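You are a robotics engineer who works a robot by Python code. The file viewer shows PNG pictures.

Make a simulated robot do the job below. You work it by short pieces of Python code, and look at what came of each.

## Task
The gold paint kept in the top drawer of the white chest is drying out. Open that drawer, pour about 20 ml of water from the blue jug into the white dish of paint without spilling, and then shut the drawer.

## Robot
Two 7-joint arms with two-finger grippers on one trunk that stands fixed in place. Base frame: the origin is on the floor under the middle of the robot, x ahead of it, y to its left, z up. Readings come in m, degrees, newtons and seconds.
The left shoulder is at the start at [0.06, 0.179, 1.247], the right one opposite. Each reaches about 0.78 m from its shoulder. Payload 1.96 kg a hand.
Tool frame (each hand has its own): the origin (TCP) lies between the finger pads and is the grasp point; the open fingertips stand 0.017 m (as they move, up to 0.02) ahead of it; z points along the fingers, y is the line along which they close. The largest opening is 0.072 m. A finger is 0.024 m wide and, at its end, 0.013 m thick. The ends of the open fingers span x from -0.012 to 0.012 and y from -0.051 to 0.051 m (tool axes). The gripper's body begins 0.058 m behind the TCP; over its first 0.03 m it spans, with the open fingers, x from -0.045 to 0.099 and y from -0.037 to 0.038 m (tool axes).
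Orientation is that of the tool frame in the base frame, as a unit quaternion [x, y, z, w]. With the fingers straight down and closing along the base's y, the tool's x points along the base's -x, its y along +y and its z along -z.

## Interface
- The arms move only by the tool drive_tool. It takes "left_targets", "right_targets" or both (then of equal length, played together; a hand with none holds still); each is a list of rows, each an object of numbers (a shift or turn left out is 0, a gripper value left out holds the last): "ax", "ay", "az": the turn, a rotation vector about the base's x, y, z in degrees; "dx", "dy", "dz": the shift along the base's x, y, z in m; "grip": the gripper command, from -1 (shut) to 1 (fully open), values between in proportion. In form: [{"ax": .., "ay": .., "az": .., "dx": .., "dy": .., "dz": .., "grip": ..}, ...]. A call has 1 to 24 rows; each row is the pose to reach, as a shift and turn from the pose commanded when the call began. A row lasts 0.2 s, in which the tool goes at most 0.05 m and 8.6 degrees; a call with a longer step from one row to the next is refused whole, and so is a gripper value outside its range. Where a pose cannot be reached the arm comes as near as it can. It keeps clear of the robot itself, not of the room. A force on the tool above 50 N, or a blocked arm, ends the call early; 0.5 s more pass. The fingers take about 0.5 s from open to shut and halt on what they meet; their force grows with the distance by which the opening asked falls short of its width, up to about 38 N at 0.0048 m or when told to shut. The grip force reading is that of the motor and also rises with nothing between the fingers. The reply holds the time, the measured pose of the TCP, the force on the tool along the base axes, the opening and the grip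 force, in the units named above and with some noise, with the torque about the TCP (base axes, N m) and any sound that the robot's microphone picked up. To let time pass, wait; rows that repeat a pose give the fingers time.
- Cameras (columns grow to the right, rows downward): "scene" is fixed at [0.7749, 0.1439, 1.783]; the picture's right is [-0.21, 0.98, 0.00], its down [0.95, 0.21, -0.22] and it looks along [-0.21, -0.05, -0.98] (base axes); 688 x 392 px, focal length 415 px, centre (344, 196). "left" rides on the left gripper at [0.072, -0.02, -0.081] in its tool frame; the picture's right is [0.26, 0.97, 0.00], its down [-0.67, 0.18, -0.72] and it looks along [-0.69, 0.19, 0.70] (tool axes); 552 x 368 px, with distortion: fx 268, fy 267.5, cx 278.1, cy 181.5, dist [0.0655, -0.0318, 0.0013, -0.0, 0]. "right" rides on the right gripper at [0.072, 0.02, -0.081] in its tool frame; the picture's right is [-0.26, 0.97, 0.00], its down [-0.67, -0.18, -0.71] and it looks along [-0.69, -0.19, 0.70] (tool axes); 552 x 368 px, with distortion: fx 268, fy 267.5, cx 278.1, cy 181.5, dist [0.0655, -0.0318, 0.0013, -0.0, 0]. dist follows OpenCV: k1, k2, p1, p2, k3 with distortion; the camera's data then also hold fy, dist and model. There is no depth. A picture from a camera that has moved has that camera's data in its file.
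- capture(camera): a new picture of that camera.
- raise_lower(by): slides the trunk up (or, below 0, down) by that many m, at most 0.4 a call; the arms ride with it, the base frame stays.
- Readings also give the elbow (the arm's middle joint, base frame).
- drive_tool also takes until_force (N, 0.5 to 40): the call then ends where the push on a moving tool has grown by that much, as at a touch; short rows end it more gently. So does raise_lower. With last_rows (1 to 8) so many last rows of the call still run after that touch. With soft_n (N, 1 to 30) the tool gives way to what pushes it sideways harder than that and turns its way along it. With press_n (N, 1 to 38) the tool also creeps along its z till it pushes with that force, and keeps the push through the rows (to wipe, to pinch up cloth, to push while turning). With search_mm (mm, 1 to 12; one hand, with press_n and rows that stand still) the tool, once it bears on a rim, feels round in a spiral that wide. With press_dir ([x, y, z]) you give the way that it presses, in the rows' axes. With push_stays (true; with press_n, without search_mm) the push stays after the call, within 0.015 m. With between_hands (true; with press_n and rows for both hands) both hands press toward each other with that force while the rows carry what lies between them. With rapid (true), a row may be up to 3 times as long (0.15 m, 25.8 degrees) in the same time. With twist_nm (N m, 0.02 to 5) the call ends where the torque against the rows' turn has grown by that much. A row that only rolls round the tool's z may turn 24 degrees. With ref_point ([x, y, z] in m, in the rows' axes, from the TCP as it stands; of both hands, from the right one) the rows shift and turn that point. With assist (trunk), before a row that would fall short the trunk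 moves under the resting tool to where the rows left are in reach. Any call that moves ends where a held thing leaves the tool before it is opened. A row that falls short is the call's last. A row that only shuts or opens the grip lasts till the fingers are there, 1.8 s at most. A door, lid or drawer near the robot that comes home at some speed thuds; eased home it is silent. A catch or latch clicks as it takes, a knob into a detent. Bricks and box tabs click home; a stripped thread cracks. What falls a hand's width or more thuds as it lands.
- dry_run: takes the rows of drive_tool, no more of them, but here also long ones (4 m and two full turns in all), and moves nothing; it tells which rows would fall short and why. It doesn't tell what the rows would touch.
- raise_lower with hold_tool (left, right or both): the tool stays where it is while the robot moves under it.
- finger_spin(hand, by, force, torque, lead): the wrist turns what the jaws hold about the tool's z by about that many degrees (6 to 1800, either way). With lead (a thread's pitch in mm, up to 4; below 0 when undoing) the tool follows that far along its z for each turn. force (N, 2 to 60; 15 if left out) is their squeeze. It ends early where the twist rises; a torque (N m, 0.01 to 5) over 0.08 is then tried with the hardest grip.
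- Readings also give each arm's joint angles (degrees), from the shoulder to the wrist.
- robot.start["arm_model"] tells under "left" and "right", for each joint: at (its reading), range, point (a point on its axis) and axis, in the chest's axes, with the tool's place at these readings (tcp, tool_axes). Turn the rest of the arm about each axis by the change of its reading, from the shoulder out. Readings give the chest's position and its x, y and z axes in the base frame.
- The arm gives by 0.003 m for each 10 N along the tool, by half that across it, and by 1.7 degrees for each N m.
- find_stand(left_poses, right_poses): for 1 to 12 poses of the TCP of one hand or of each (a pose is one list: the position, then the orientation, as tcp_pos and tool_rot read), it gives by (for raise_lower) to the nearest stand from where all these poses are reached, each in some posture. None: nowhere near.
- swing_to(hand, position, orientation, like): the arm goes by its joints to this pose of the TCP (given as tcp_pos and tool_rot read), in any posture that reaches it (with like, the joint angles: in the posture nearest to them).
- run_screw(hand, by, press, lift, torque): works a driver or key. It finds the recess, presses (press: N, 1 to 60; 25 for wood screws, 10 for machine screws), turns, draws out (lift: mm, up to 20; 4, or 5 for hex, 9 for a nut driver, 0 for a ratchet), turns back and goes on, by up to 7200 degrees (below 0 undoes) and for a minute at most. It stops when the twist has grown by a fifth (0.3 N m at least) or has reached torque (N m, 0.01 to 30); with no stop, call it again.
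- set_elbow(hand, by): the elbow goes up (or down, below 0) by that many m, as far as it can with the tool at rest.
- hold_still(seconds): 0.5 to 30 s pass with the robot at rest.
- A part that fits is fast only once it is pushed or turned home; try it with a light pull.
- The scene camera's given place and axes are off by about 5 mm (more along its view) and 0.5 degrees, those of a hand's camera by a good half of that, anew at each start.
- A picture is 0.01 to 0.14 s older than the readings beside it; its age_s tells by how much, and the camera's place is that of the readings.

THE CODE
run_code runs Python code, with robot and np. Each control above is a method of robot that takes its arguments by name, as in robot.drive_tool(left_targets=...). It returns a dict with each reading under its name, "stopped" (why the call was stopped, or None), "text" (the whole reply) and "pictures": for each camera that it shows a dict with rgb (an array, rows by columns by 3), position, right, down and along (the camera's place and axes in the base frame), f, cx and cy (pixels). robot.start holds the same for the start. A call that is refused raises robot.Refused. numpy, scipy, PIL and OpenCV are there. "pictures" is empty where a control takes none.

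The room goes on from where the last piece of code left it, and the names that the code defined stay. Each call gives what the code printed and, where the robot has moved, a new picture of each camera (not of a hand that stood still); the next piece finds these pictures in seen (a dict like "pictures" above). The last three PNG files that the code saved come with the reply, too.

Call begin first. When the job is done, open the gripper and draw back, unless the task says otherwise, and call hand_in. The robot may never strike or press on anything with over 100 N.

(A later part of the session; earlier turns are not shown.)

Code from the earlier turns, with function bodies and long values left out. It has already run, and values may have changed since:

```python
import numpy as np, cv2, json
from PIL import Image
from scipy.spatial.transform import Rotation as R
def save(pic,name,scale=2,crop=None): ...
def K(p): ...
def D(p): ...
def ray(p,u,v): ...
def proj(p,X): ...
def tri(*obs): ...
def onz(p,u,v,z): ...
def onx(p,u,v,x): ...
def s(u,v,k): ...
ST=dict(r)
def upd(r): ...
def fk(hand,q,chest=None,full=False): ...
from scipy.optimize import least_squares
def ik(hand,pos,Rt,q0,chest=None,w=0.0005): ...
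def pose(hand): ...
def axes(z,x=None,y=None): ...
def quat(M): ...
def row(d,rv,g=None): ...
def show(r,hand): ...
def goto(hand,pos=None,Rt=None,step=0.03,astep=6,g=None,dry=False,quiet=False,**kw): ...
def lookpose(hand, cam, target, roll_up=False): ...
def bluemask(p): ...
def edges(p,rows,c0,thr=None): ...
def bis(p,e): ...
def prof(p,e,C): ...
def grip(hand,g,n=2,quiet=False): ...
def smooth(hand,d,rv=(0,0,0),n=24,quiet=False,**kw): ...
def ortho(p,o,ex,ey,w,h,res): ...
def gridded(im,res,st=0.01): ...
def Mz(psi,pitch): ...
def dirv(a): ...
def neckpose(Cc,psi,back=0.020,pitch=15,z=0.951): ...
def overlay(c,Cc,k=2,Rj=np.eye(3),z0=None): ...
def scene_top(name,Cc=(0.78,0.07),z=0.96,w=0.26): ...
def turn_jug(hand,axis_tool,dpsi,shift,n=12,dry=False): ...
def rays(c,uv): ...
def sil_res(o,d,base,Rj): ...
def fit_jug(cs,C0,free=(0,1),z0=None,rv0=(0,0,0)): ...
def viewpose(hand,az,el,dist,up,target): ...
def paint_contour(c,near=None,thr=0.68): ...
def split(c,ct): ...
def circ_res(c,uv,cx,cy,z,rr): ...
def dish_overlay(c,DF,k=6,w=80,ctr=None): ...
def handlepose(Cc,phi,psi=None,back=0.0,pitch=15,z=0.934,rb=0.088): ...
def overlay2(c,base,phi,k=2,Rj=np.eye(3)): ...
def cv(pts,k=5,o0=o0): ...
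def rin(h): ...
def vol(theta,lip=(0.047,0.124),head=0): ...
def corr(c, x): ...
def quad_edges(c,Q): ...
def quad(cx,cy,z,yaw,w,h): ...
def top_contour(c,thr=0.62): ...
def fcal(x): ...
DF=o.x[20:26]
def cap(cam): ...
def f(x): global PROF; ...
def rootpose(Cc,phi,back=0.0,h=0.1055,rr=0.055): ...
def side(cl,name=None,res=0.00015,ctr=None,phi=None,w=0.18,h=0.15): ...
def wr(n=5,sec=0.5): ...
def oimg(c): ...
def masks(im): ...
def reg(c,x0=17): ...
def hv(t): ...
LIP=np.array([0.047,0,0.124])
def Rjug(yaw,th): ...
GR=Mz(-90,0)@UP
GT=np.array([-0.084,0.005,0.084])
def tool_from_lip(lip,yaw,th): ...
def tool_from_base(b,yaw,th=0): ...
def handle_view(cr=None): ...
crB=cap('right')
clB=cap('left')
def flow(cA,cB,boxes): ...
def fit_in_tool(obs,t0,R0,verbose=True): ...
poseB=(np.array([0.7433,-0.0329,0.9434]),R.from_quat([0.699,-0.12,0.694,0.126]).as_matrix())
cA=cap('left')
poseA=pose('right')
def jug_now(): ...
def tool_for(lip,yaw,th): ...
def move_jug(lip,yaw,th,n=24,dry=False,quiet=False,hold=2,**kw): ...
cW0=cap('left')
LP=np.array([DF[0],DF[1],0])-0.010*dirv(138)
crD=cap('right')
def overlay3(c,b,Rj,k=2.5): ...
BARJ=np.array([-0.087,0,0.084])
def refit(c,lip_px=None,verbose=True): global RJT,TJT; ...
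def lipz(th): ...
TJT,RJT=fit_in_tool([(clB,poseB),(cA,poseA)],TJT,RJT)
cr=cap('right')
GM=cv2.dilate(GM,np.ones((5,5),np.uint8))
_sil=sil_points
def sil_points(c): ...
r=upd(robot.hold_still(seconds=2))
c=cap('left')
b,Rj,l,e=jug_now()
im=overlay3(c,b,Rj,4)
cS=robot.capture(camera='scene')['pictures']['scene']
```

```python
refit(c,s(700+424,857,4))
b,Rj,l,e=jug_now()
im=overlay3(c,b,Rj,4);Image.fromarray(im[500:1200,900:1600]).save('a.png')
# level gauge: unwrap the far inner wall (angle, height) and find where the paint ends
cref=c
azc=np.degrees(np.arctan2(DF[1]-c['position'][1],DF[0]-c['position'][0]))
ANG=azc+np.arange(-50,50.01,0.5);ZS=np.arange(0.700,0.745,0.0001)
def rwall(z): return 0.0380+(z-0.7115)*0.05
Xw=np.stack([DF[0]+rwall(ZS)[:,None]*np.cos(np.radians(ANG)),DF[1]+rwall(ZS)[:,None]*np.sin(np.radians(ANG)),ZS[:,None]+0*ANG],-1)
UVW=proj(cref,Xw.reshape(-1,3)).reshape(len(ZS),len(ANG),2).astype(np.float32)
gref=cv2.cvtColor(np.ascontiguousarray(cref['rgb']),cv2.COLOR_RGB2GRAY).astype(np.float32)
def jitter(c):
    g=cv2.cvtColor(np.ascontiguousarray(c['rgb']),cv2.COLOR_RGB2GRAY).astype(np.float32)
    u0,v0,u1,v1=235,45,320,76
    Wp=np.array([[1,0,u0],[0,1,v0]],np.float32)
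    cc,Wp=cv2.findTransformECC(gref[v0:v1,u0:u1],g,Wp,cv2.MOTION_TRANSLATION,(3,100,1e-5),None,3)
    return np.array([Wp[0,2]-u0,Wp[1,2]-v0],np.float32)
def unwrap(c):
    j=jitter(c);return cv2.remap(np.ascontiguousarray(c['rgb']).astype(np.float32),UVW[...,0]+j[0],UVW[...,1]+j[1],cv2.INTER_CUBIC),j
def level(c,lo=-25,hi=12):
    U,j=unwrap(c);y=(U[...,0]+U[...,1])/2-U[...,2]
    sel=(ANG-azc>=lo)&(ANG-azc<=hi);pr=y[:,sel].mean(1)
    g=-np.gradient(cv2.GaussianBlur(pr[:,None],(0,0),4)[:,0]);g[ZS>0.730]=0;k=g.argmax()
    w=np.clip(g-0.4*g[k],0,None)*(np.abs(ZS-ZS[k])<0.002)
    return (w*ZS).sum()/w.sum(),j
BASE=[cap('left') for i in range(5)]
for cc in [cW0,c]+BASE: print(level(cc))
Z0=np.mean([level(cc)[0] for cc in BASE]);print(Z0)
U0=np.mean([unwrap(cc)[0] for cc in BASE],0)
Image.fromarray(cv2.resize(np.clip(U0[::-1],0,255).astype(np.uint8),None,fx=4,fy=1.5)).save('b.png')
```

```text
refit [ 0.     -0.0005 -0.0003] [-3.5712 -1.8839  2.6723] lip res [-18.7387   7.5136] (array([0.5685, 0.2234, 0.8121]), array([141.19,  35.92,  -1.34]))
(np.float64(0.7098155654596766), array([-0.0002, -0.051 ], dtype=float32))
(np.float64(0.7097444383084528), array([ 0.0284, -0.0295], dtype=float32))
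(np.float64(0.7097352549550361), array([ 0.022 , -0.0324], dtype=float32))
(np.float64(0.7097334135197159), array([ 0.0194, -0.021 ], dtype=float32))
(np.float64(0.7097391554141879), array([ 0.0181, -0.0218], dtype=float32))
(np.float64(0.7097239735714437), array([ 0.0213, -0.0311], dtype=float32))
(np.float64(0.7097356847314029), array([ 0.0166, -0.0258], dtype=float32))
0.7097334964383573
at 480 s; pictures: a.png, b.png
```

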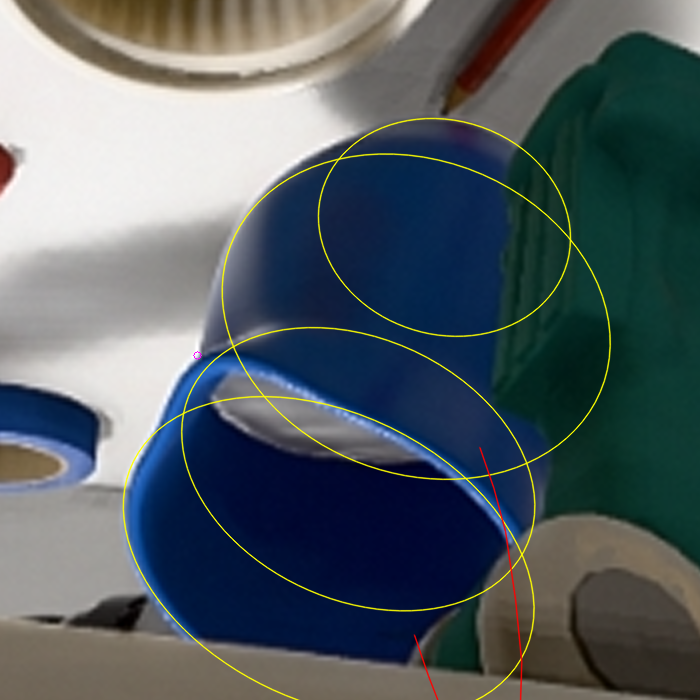

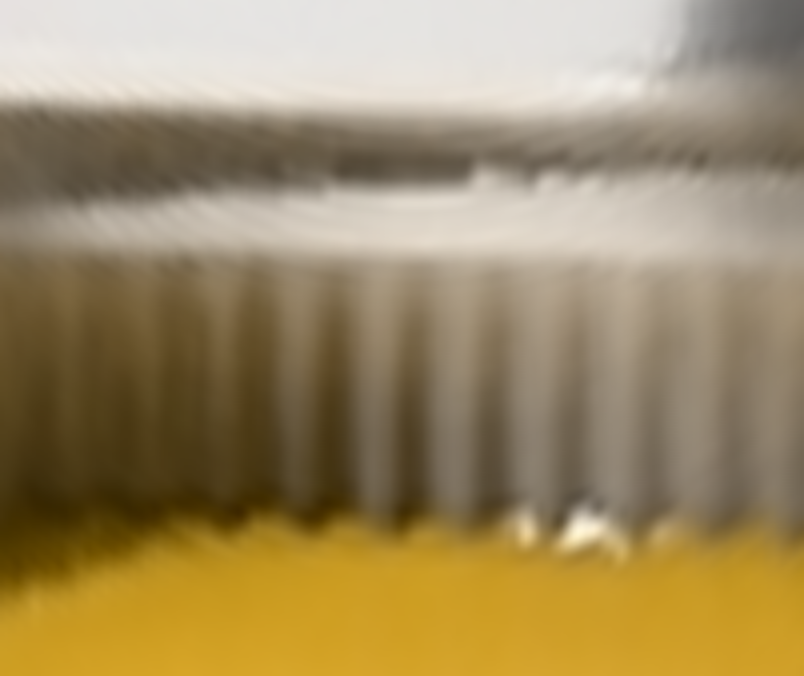

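```python
LP=np.array([0.572,0.2225,0]);PY=140
AREA=np.pi*0.0381**2
def ml(c):
    z,j=level(c);return (z-Z0)*AREA*1e6
def shot(c,k=4): return cv2.resize(np.ascontiguousarray(c['rgb'][50:290,210:360]),None,fx=k,fy=k,interpolation=cv2.INTER_CUBIC)
ims=[]
for th in(40,43):
    move_jug(LP+[0,0,lipz(th)],PY,th,n=16)
    r=upd(robot.hold_still(seconds=2));c=cap('left');print(th,'ml',ml(c),r['right_width'],r['right_mean force']);ims.append(shot(c))
    if ml(c)>0.5:break
Image.fromarray(np.hstack(ims)).save('a.png')
cS=robot.capture(camera='scene')['pictures']['scene']
Image.fromarray(gridded(ortho(cS,[DF[0],DF[1],0.797],[0,1,0],[1,0,0],0.2,0.2,0.00025),0.00025)).save('b.png')
```

```text
right t 483.6 stop None pos [0.6684, 0.1386, 0.8576] rot [0.509, 0.494, 0.705, 0.019] F [0.1, 0.5, -6.6] None T [-0.17, -0.19, 0.0] w 0.0026 34.6 q [6.7, 104.3, 66.2, 53.5, -73.5, -28.1, 121.8] el [0.3239, -0.1761, 1.005] chest 1.085
  >> ["right joints allow a turn about the tool's z of: [50.0, -360.0]"]
   jug: lip [0.5704 0.2212 0.802 ] yaw,tilt,roll [139.87  40.02  -0.49]
40 ml 0.2089272363676424 0.0026 [0.09, -0.11, -5.17]
right t 489.0 stop None pos [0.6671, 0.1438, 0.8626] rot [0.498, 0.506, 0.703, 0.039] F [1.0, -0.1, -5.0] None T [-0.14, -0.2, 0.01] w 0.0026 34.9 q [6.6, 103.8, 66.3, 54.4, -70.9, -27.9, 116.2] el [0.3214, -0.1791, 1.0074] chest 1.085
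  >> ["right joints allow a turn about the tool's z of: [60.0, -360.0]"]
   jug: lip [0.5715 0.2246 0.8006] yaw,tilt,roll [140.05  42.92   0.22]
43 ml 0.2603713177142189 0.0026 [0.0, 0.01, -5.36]
at 491 s; pictures: scene, right, a.png, b.png
```

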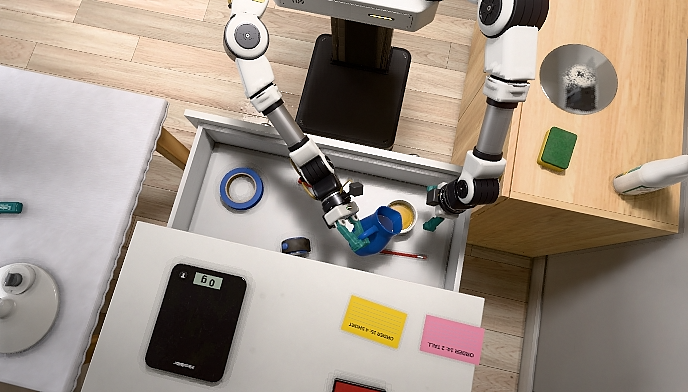

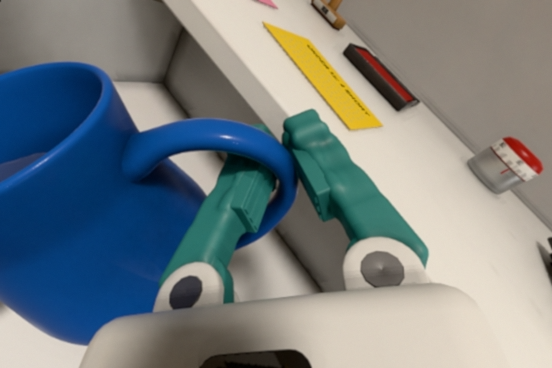

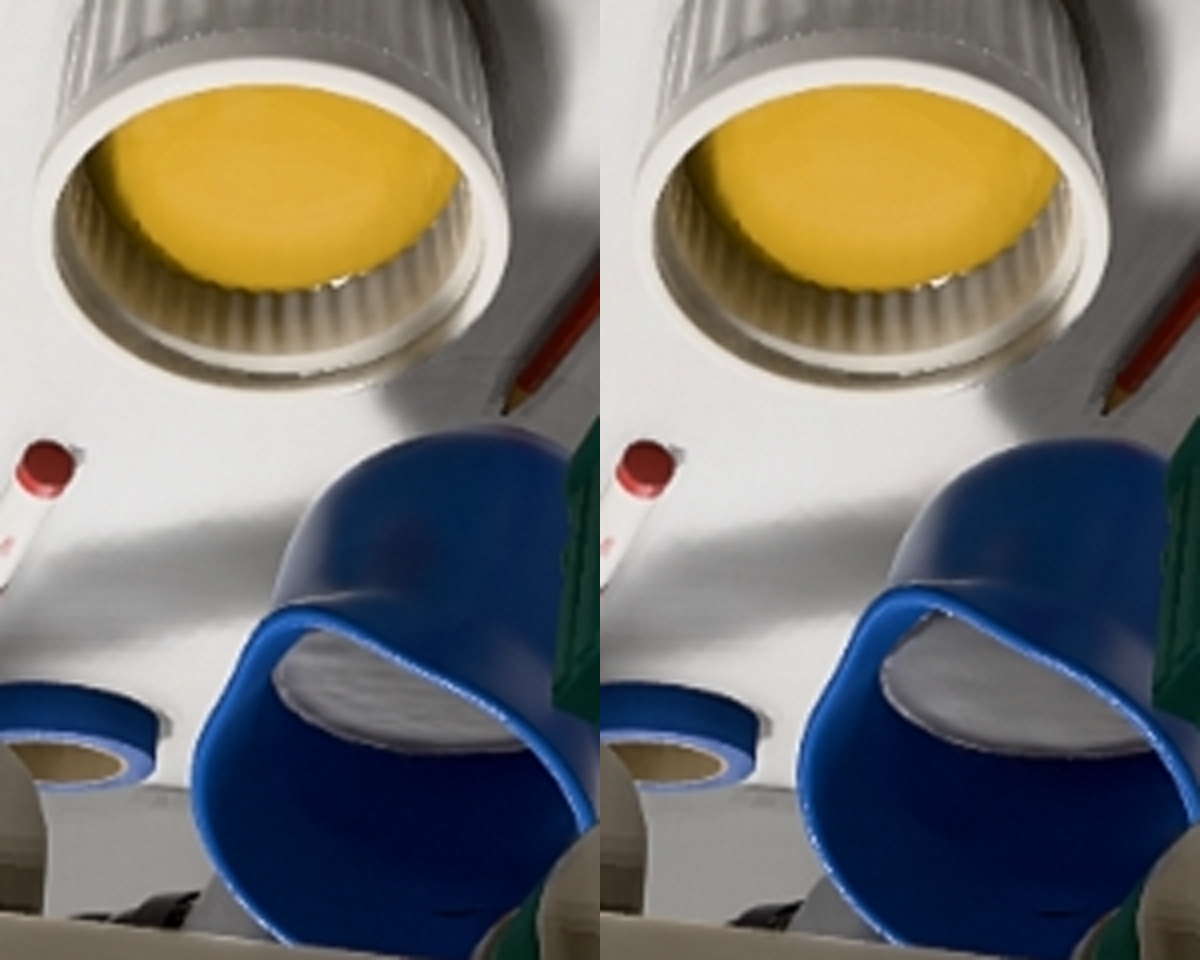

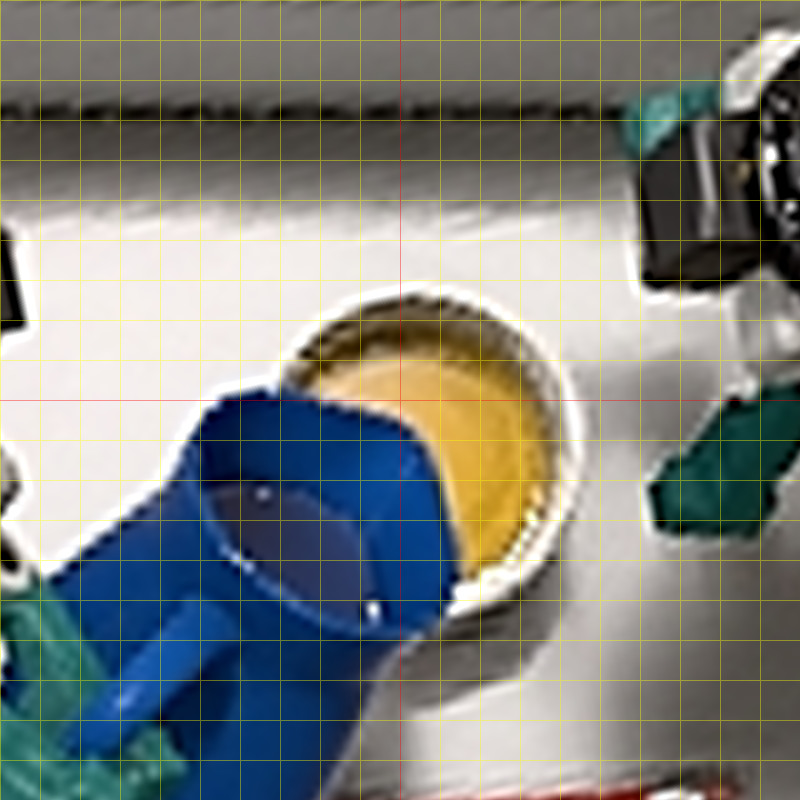

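```python
def tilt(dth,dz=None,n=4):
    p,M=pose('right');ref=jug_now()[2]-p;ax=dirv(PY+90)
    dz=-0.0016*dth if dz is None else dz
    rows=[]
    for k in range(1,n+1):
        a=(1-np.cos(np.pi*k/n))/2;Rk=R.from_rotvec(ax*dth*a,degrees=True).as_matrix()
        rows.append(row(ref-Rk@ref+[0,0,dz*a],ax*dth*a))
    return upd(robot.drive_tool(right_targets=rows))
Z0=np.mean([level(cap('left'))[0] for i in range(3)])
LOG=[];TH=43.0
ims=[]
for k in range(3):
    tilt(1.0,dz=-0.0025);TH+=1
    c1=cap('left');r=upd(robot.hold_still(seconds=1.5));c=cap('left');LOG.append((TH,r['time'],c))
    print(TH,jug_now()[2:],'ml',ml(c1),ml(c),r['right_width'],r['right_mean force']);ims.append(shot(c,3.3))
    if ml(c)>0.4:break
Image.fromarray(np.hstack(ims)).save('a.png')
```

```text
44.0 (array([0.5723, 0.2224, 0.7961]), array([140.33,  43.89,   0.38])) ml 0.13632538702876826 -0.14157473472720927 0.0026 [-0.06, -0.06, -5.32]
45.0 (array([0.5726, 0.2226, 0.7934]), array([140.1 ,  45.06,   0.02])) ml -0.40856517928137015 -0.04786307069312126 0.0026 [-0.23, 0.23, -5.32]
46.0 (array([0.5729, 0.2209, 0.79  ]), array([139.99,  46.03,  -0.12])) ml -0.14846851715641157 -0.14370285506655492 0.0018 [0.01, -0.09, -5.29]
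at 499 s; pictures: scene, right, a.png
```

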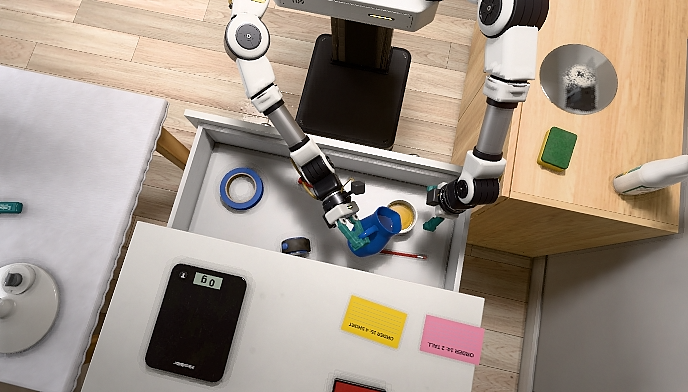

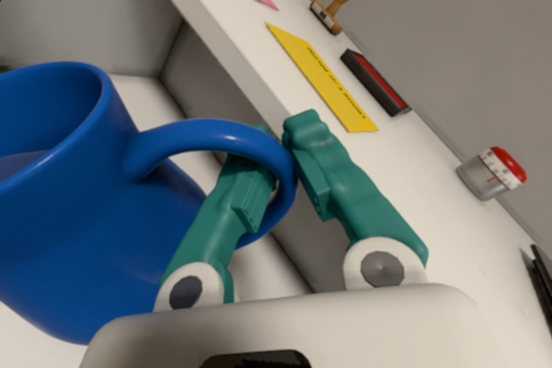

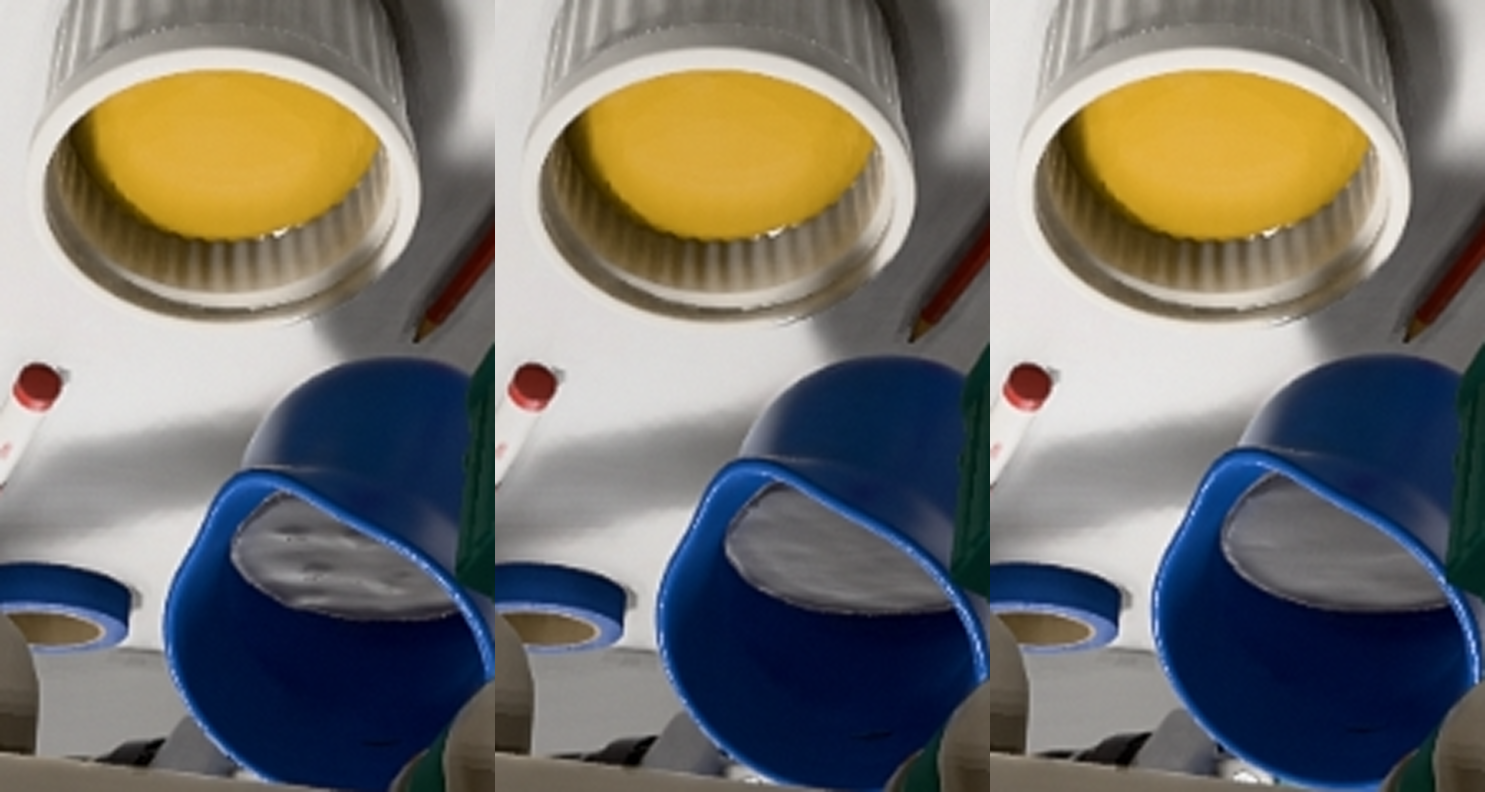

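```python
crE=cap('right');print(flow(crD,crE,[(80,60,135,120),(120,115,240,160)]))
ims=[]
for k in range(3):
    tilt(1.0);TH+=1
    c1=cap('left');r=upd(robot.hold_still(seconds=1.0));c=cap('left');LOG.append((TH,r['time'],c))
    print(TH,r['time'],jug_now()[2:],'ml',ml(c1),ml(c),r['right_width'],r['right_mean force']);ims.append(shot(c,3.3))
    if ml(c)>0.4:break
Image.fromarray(np.hstack(ims)).save('a.png')
```

```text
[(-1.21, -1.04, 0.945), (-1.82, 0.74, 0.872)]
47.0 501.4 (array([0.5732, 0.2244, 0.7907]), array([140.14,  46.89,   0.22])) ml -0.08475558979948249 -0.10186620808313063 0.0018 [0.0, -0.2, -5.3]
48.0 503.6 (array([0.5737, 0.223 , 0.7886]), array([140.18,  47.77,   0.2 ])) ml -0.272590158691372 -0.20821827738006565 0.0018 [0.25, -0.05, -5.25]
49.0 505.8 (array([0.5735, 0.2225, 0.7859]), array([140.14,  48.99,   0.03])) ml 0.09428020674571184 -0.1697731170800673 0.0018 [-0.04, -0.05, -5.11]
at 506 s; pictures: scene, a.png
```

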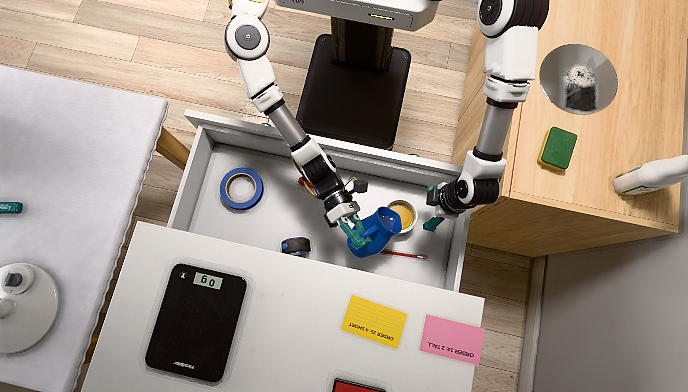

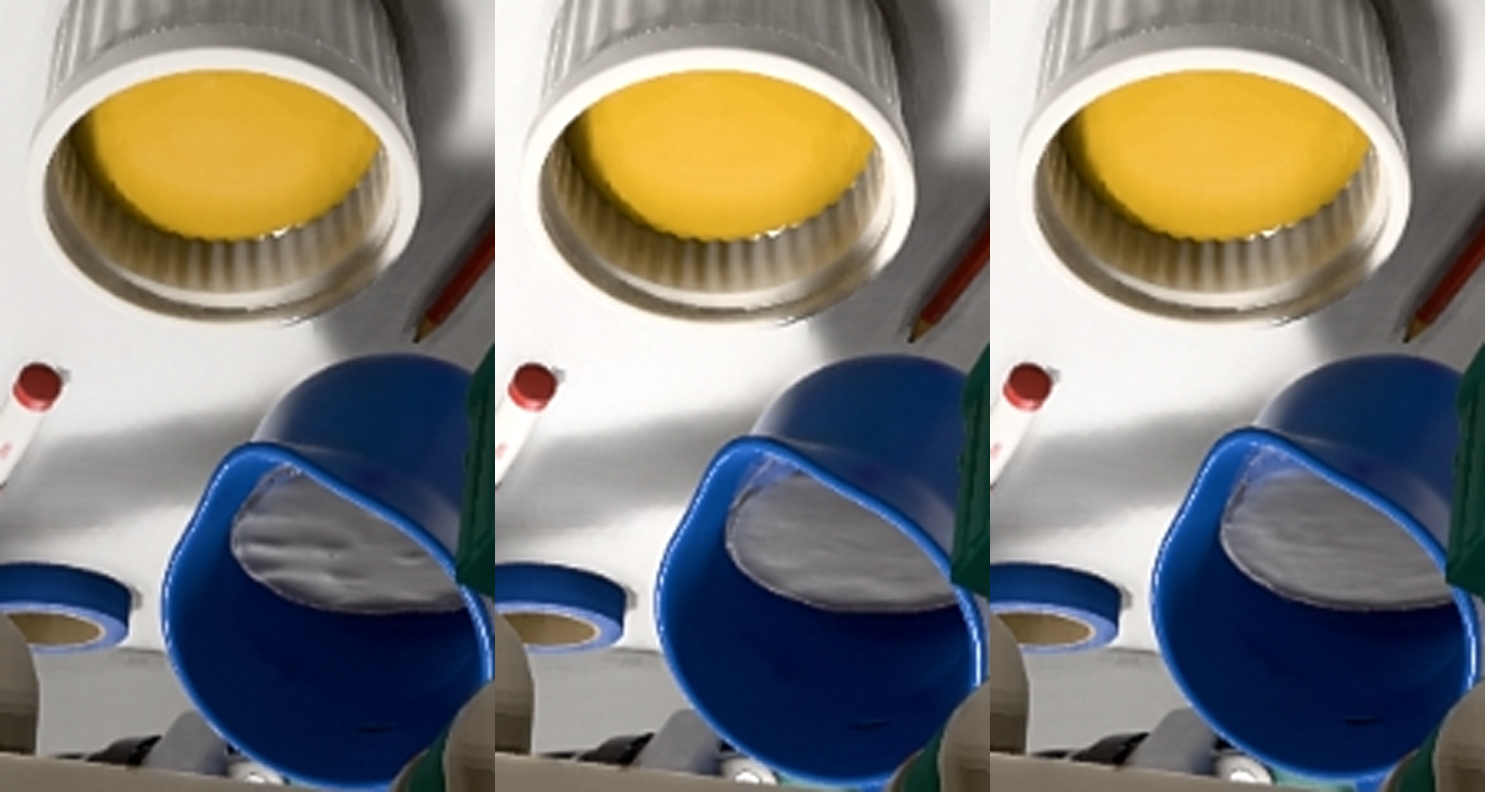

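```python
Z0=np.mean([level(LOG[-k][2])[0] for k in(1,2,3)]);CB0=LOG[-1][2]
ims=[]
for k in range(4):
    tilt(0.7);TH+=0.7
    c1=cap('left');r=upd(robot.hold_still(seconds=1.0));c=cap('left');LOG.append((TH,r['time'],c))
    print(TH,r['time'],jug_now()[2:],'ml',ml(c1),ml(c),r['right_width'],r['right_mean force']);ims+=[shot(c1,3.3),shot(c,3.3)]
    if ml(c)>0.5:break
Image.fromarray(np.hstack(ims[-3:])).save('a.png')
```

```text
49.7 508.0 (array([0.5742, 0.223 , 0.7846]), array([139.95,  49.76,  -0.15])) ml 0.17671421696689144 -0.151834408068371 0.0018 [-0.21, 0.05, -5.54]
50.400000000000006 510.4 (array([0.5718, 0.2227, 0.7853]), array([140.09,  50.22,   0.06])) ml -0.019679345791968398 -0.12482200931828927 0.0018 [0.12, 0.04, -5.49]
51.10000000000001 512.6 (array([0.5739, 0.2213, 0.7819]), array([139.68,  51.01,  -0.43])) ml 0.16578549677395168 -0.11640051523209133 0.0018 [-0.22, -0.06, -5.22]
51.80000000000001 514.7 (array([0.5724, 0.2204, 0.7818]), array([140.35,  51.48,   0.25])) ml 0.03209097343991606 0.3684640581718958 0.0018 [-0.02, 0.26, -5.19]
at 515 s; pictures: scene, right, a.png
```

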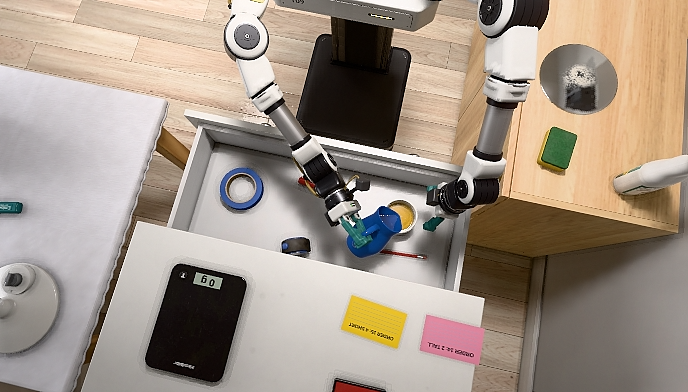

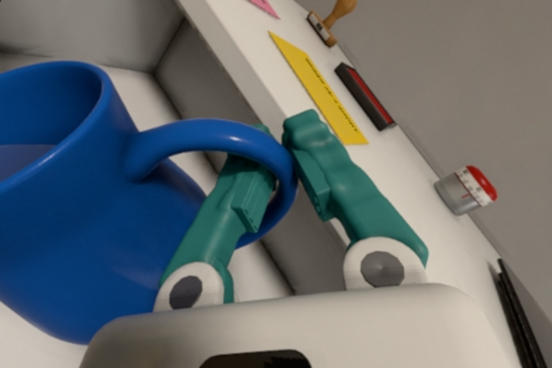

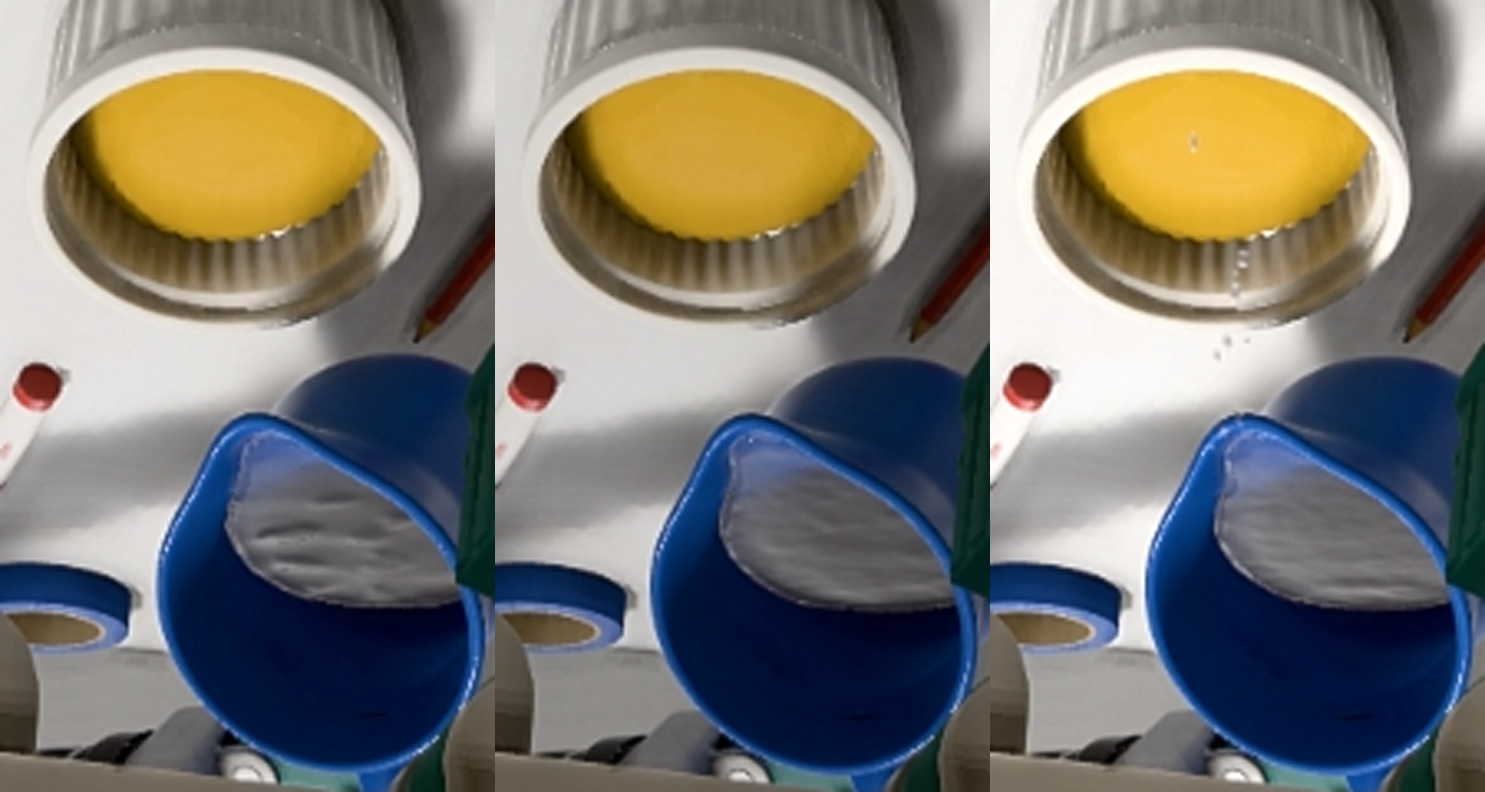

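```python
Z0a=np.mean([level(L_[2],-25,0)[0] for L_ in LOG[3:9]]);Z0b=np.mean([level(L_[2],18,40)[0] for L_ in LOG[3:9]])
def ml2(c): return (level(c,-25,0)[0]-Z0a)*AREA*1e6,(level(c,18,40)[0]-Z0b)*AREA*1e6
hist=[];ims=[];lastt=-9
def sample(r):
    c=cap('left');v=ml2(c);hist.append((r['time'],v[0]));ims.append(c)
    rate=(hist[-1][1]-hist[-3][1])/(hist[-1][0]-hist[-3][0]) if len(hist)>2 else 0
    print(r['time'],'TH',round(TH,2),'ml',np.round(v,2),'rate',round(rate,2),'w',r['right_width']);return v[0],rate
r=tilt(0.6,n=2);TH+=0.6;lastt=r['time'];v,rate=sample(r)
for k in range(24):
    if v+1.0*max(rate,0)>14:break
    if rate<1.0 and r['time']-lastt>1.4 and TH<54.6:
        r=tilt(0.4,n=2);TH+=0.4;lastt=r['time']
    else: r=upd(robot.hold_still(seconds=0.5))
    v,rate=sample(r)
THp=TH
r=tilt(-2.0,n=3);TH-=2.0;sample(r)
r=upd(robot.hold_still(seconds=2));sample(r)
Image.fromarray(np.hstack([shot(ims[i],3.3) for i in(len(ims)//2,-3,-1)])).save('a.png')
```

```text
515.7 TH 52.4 ml [2.31 5.02] rate 0 w 0.0018
516.3 TH 52.4 ml [0.28 0.32] rate 0 w 0.0018
517.0 TH 52.4 ml [0.51 0.58] rate -1.39 w 0.0018
517.7 TH 52.4 ml [0.56 0.42] rate 0.2 w 0.0018
518.4 TH 52.8 ml [0.42 0.48] rate -0.06 w 0.0018
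519.1 TH 52.8 ml [1.66 5.07] rate 0.79 w 0.0018
519.8 TH 52.8 ml [2.5  4.94] rate 1.49 w 0.0018
520.4 TH 52.8 ml [2.47 4.95] rate 0.63 w 0.0018
521.6 TH 53.2 ml [3.73 5.01] rate 0.68 w 0.0018
522.3 TH 53.2 ml [4.74 7.12] rate 1.2 w 0.0018
523.0 TH 53.2 ml [5.14 7.83] rate 1.01 w 0.0018
523.7 TH 53.2 ml [5.74 8.36] rate 0.71 w 0.0018
524.9 TH 53.6 ml [7.11 9.25] rate 1.04 w 0.0018
525.5 TH 53.6 ml [ 7.45 10.14] rate 0.95 w 0.0018
526.2 TH 53.6 ml [ 7.97 10.26] rate 0.66 w 0.0018
526.9 TH 53.6 ml [9.27 9.52] rate 1.3 w 0.0018
527.6 TH 53.6 ml [10.12 12.35] rate 1.54 w 0.0018
528.3 TH 53.6 ml [10.8  13.85] rate 1.09 w 0.0018
529.1 TH 53.6 ml [11.22 12.83] rate 0.73 w 0.0018
529.9 TH 54.0 ml [11.7  14.44] rate 0.56 w 0.0018
530.6 TH 54.0 ml [12.24 15.21] rate 0.68 w 0.0018
531.2 TH 54.0 ml [13.07 15.8 ] rate 1.05 w 0.0018
532.3 TH 52.0 ml [13.99 16.32] rate 1.03 w 0.0018
534.4 TH 52.0 ml [12.39 12.69] rate -0.21 w 0.0018
at 534 s; pictures: scene, a.png
```

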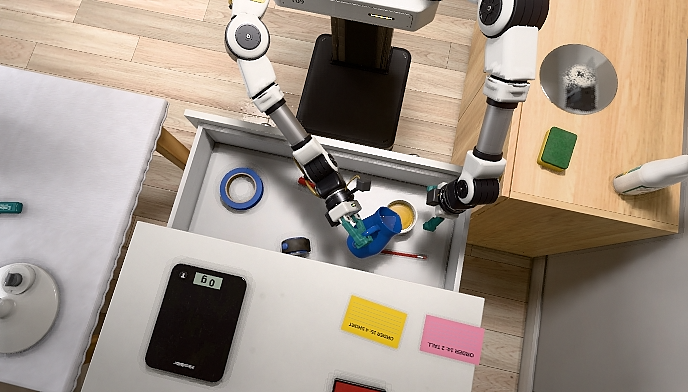

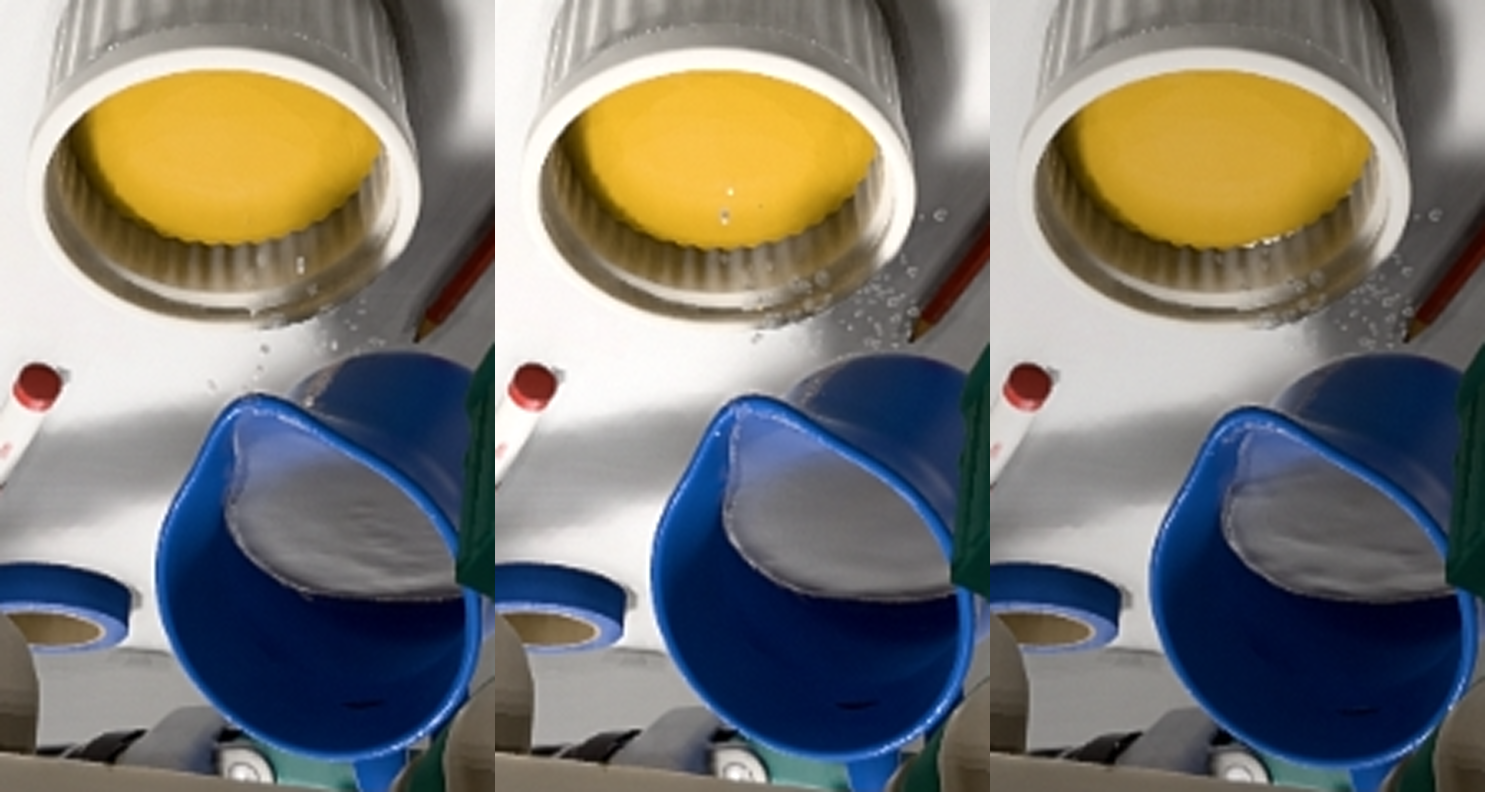

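```python
def z(c,k=7): return cv2.resize(np.ascontiguousarray(c['rgb'][95:195,255:355]),None,fx=k,fy=k,interpolation=cv2.INTER_CUBIC)
Image.fromarray(np.vstack([np.hstack([z(ims[i],4) for i in r_]) for r_ in((0,3,5,6),(8,10,12,14),(16,18,20,22))])).save('a.png')
Image.fromarray(np.hstack([z(CB0,7.5),z(ims[-1],7.5)])).save('b.png')
c=ims[-1]
for u,v in((315,142),(325,150),(333,135),(344,115),(306,138)):print((u,v),onz(c,u,v,0.691)[:2],onz(c,u,v,0.737)[:2])
print(jug_now()[2:],ST['right_width'])
```

```text
(315, 142) [0.6358 0.1586] [0.6075 0.2136]
(325, 150) [0.6537 0.1479] [0.6211 0.2056]
(333, 135) [0.6491 0.1764] [0.6176 0.2271]
(344, 115) [0.6443 0.2081] [0.614 0.251]
(306, 138) [0.6231 0.1622] [0.5979 0.2163]
(array([0.5732, 0.2222, 0.7808]), array([139.93,  52.22,   0.02])) 0.0018
at 534 s; pictures: a.png, b.png
```

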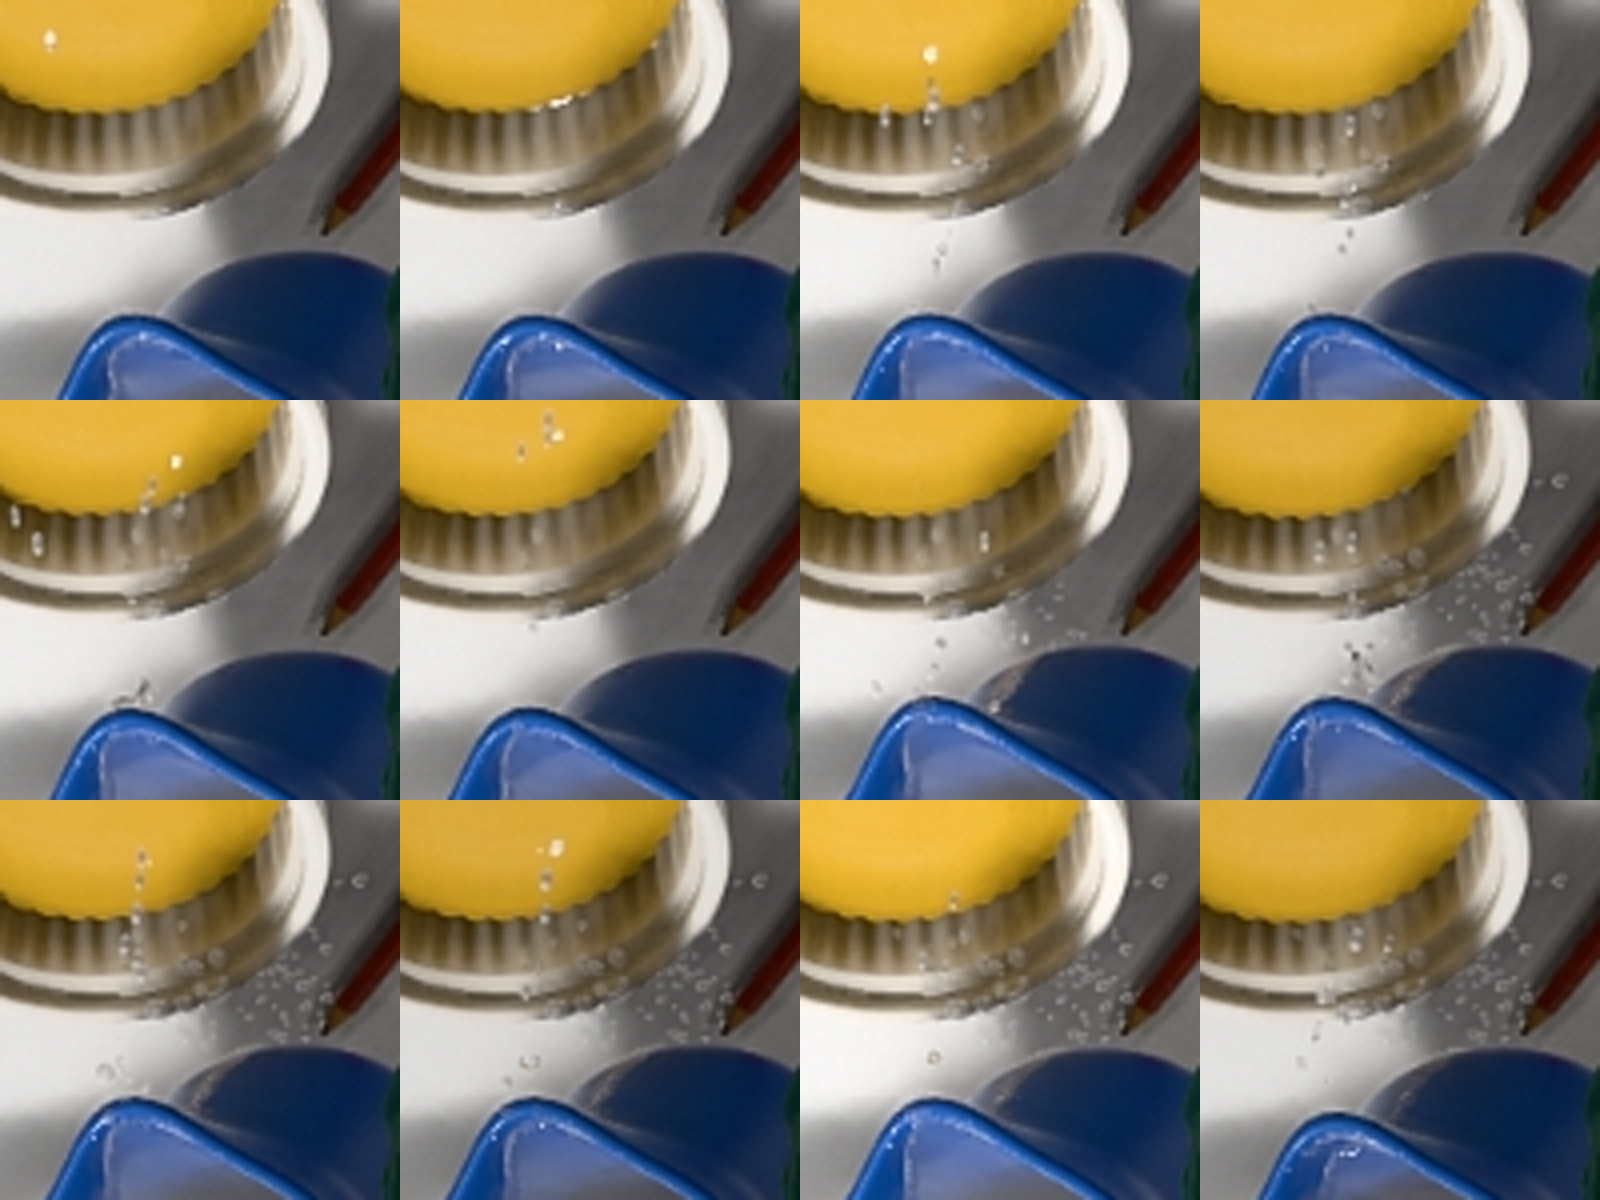

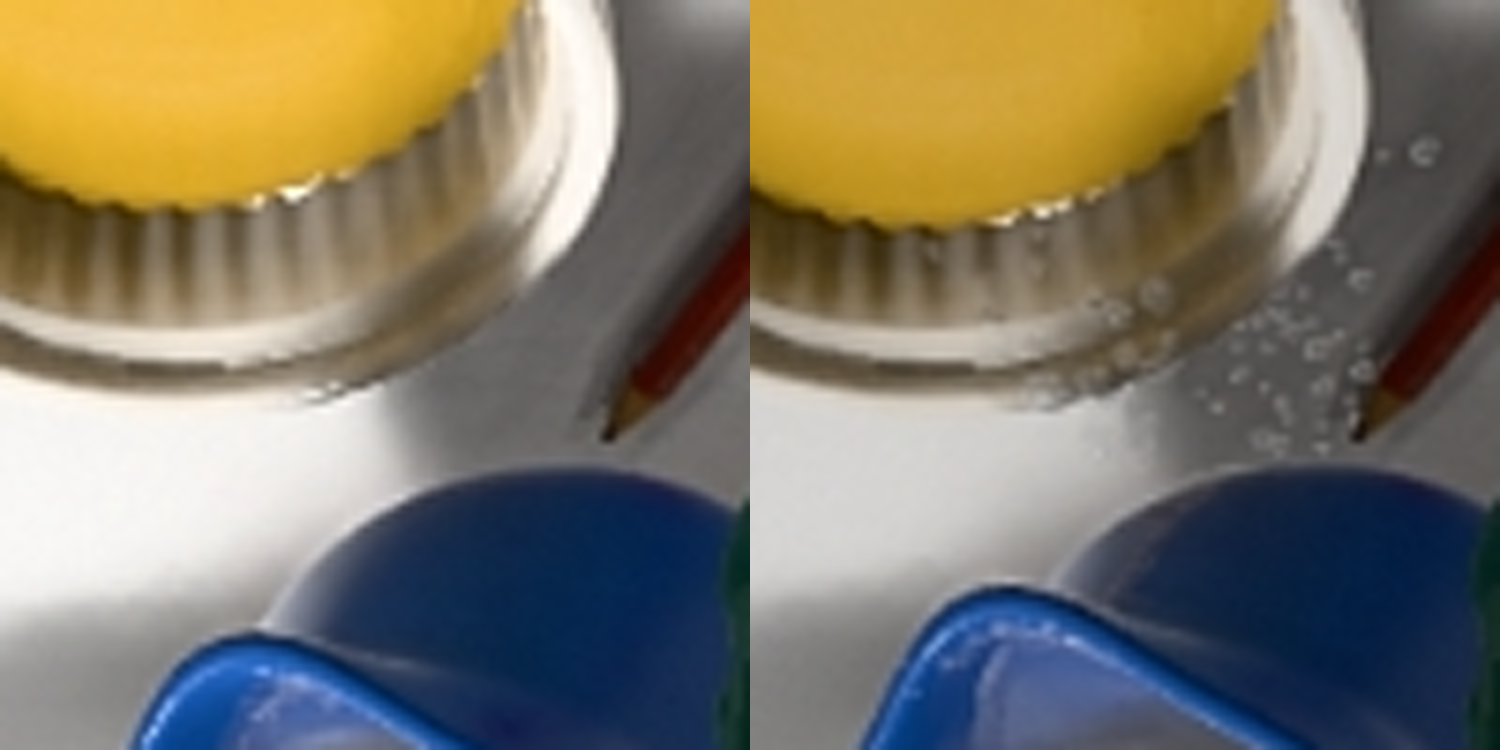

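```python
def z2(c,k=5):
    im=np.ascontiguousarray(c['rgb'][125:190,268:338]).astype(np.float32)
    im=255*(im/255)**0.7
    return cv2.resize(im.astype(np.uint8),None,fx=k,fy=k,interpolation=cv2.INTER_CUBIC)
def lab(i):
    im=z2(ims[i],4.5);cv2.putText(im,'%d t%.1f'%(i,hist[i][0]),(5,285),0,0.6,(255,255,0),2);return im
Image.fromarray(np.vstack([np.hstack([lab(i) for i in range(a,a+5)]) for a in(4,9,14,19)])).save('a.png')
```

```text
at 534 s; pictures: a.png
```

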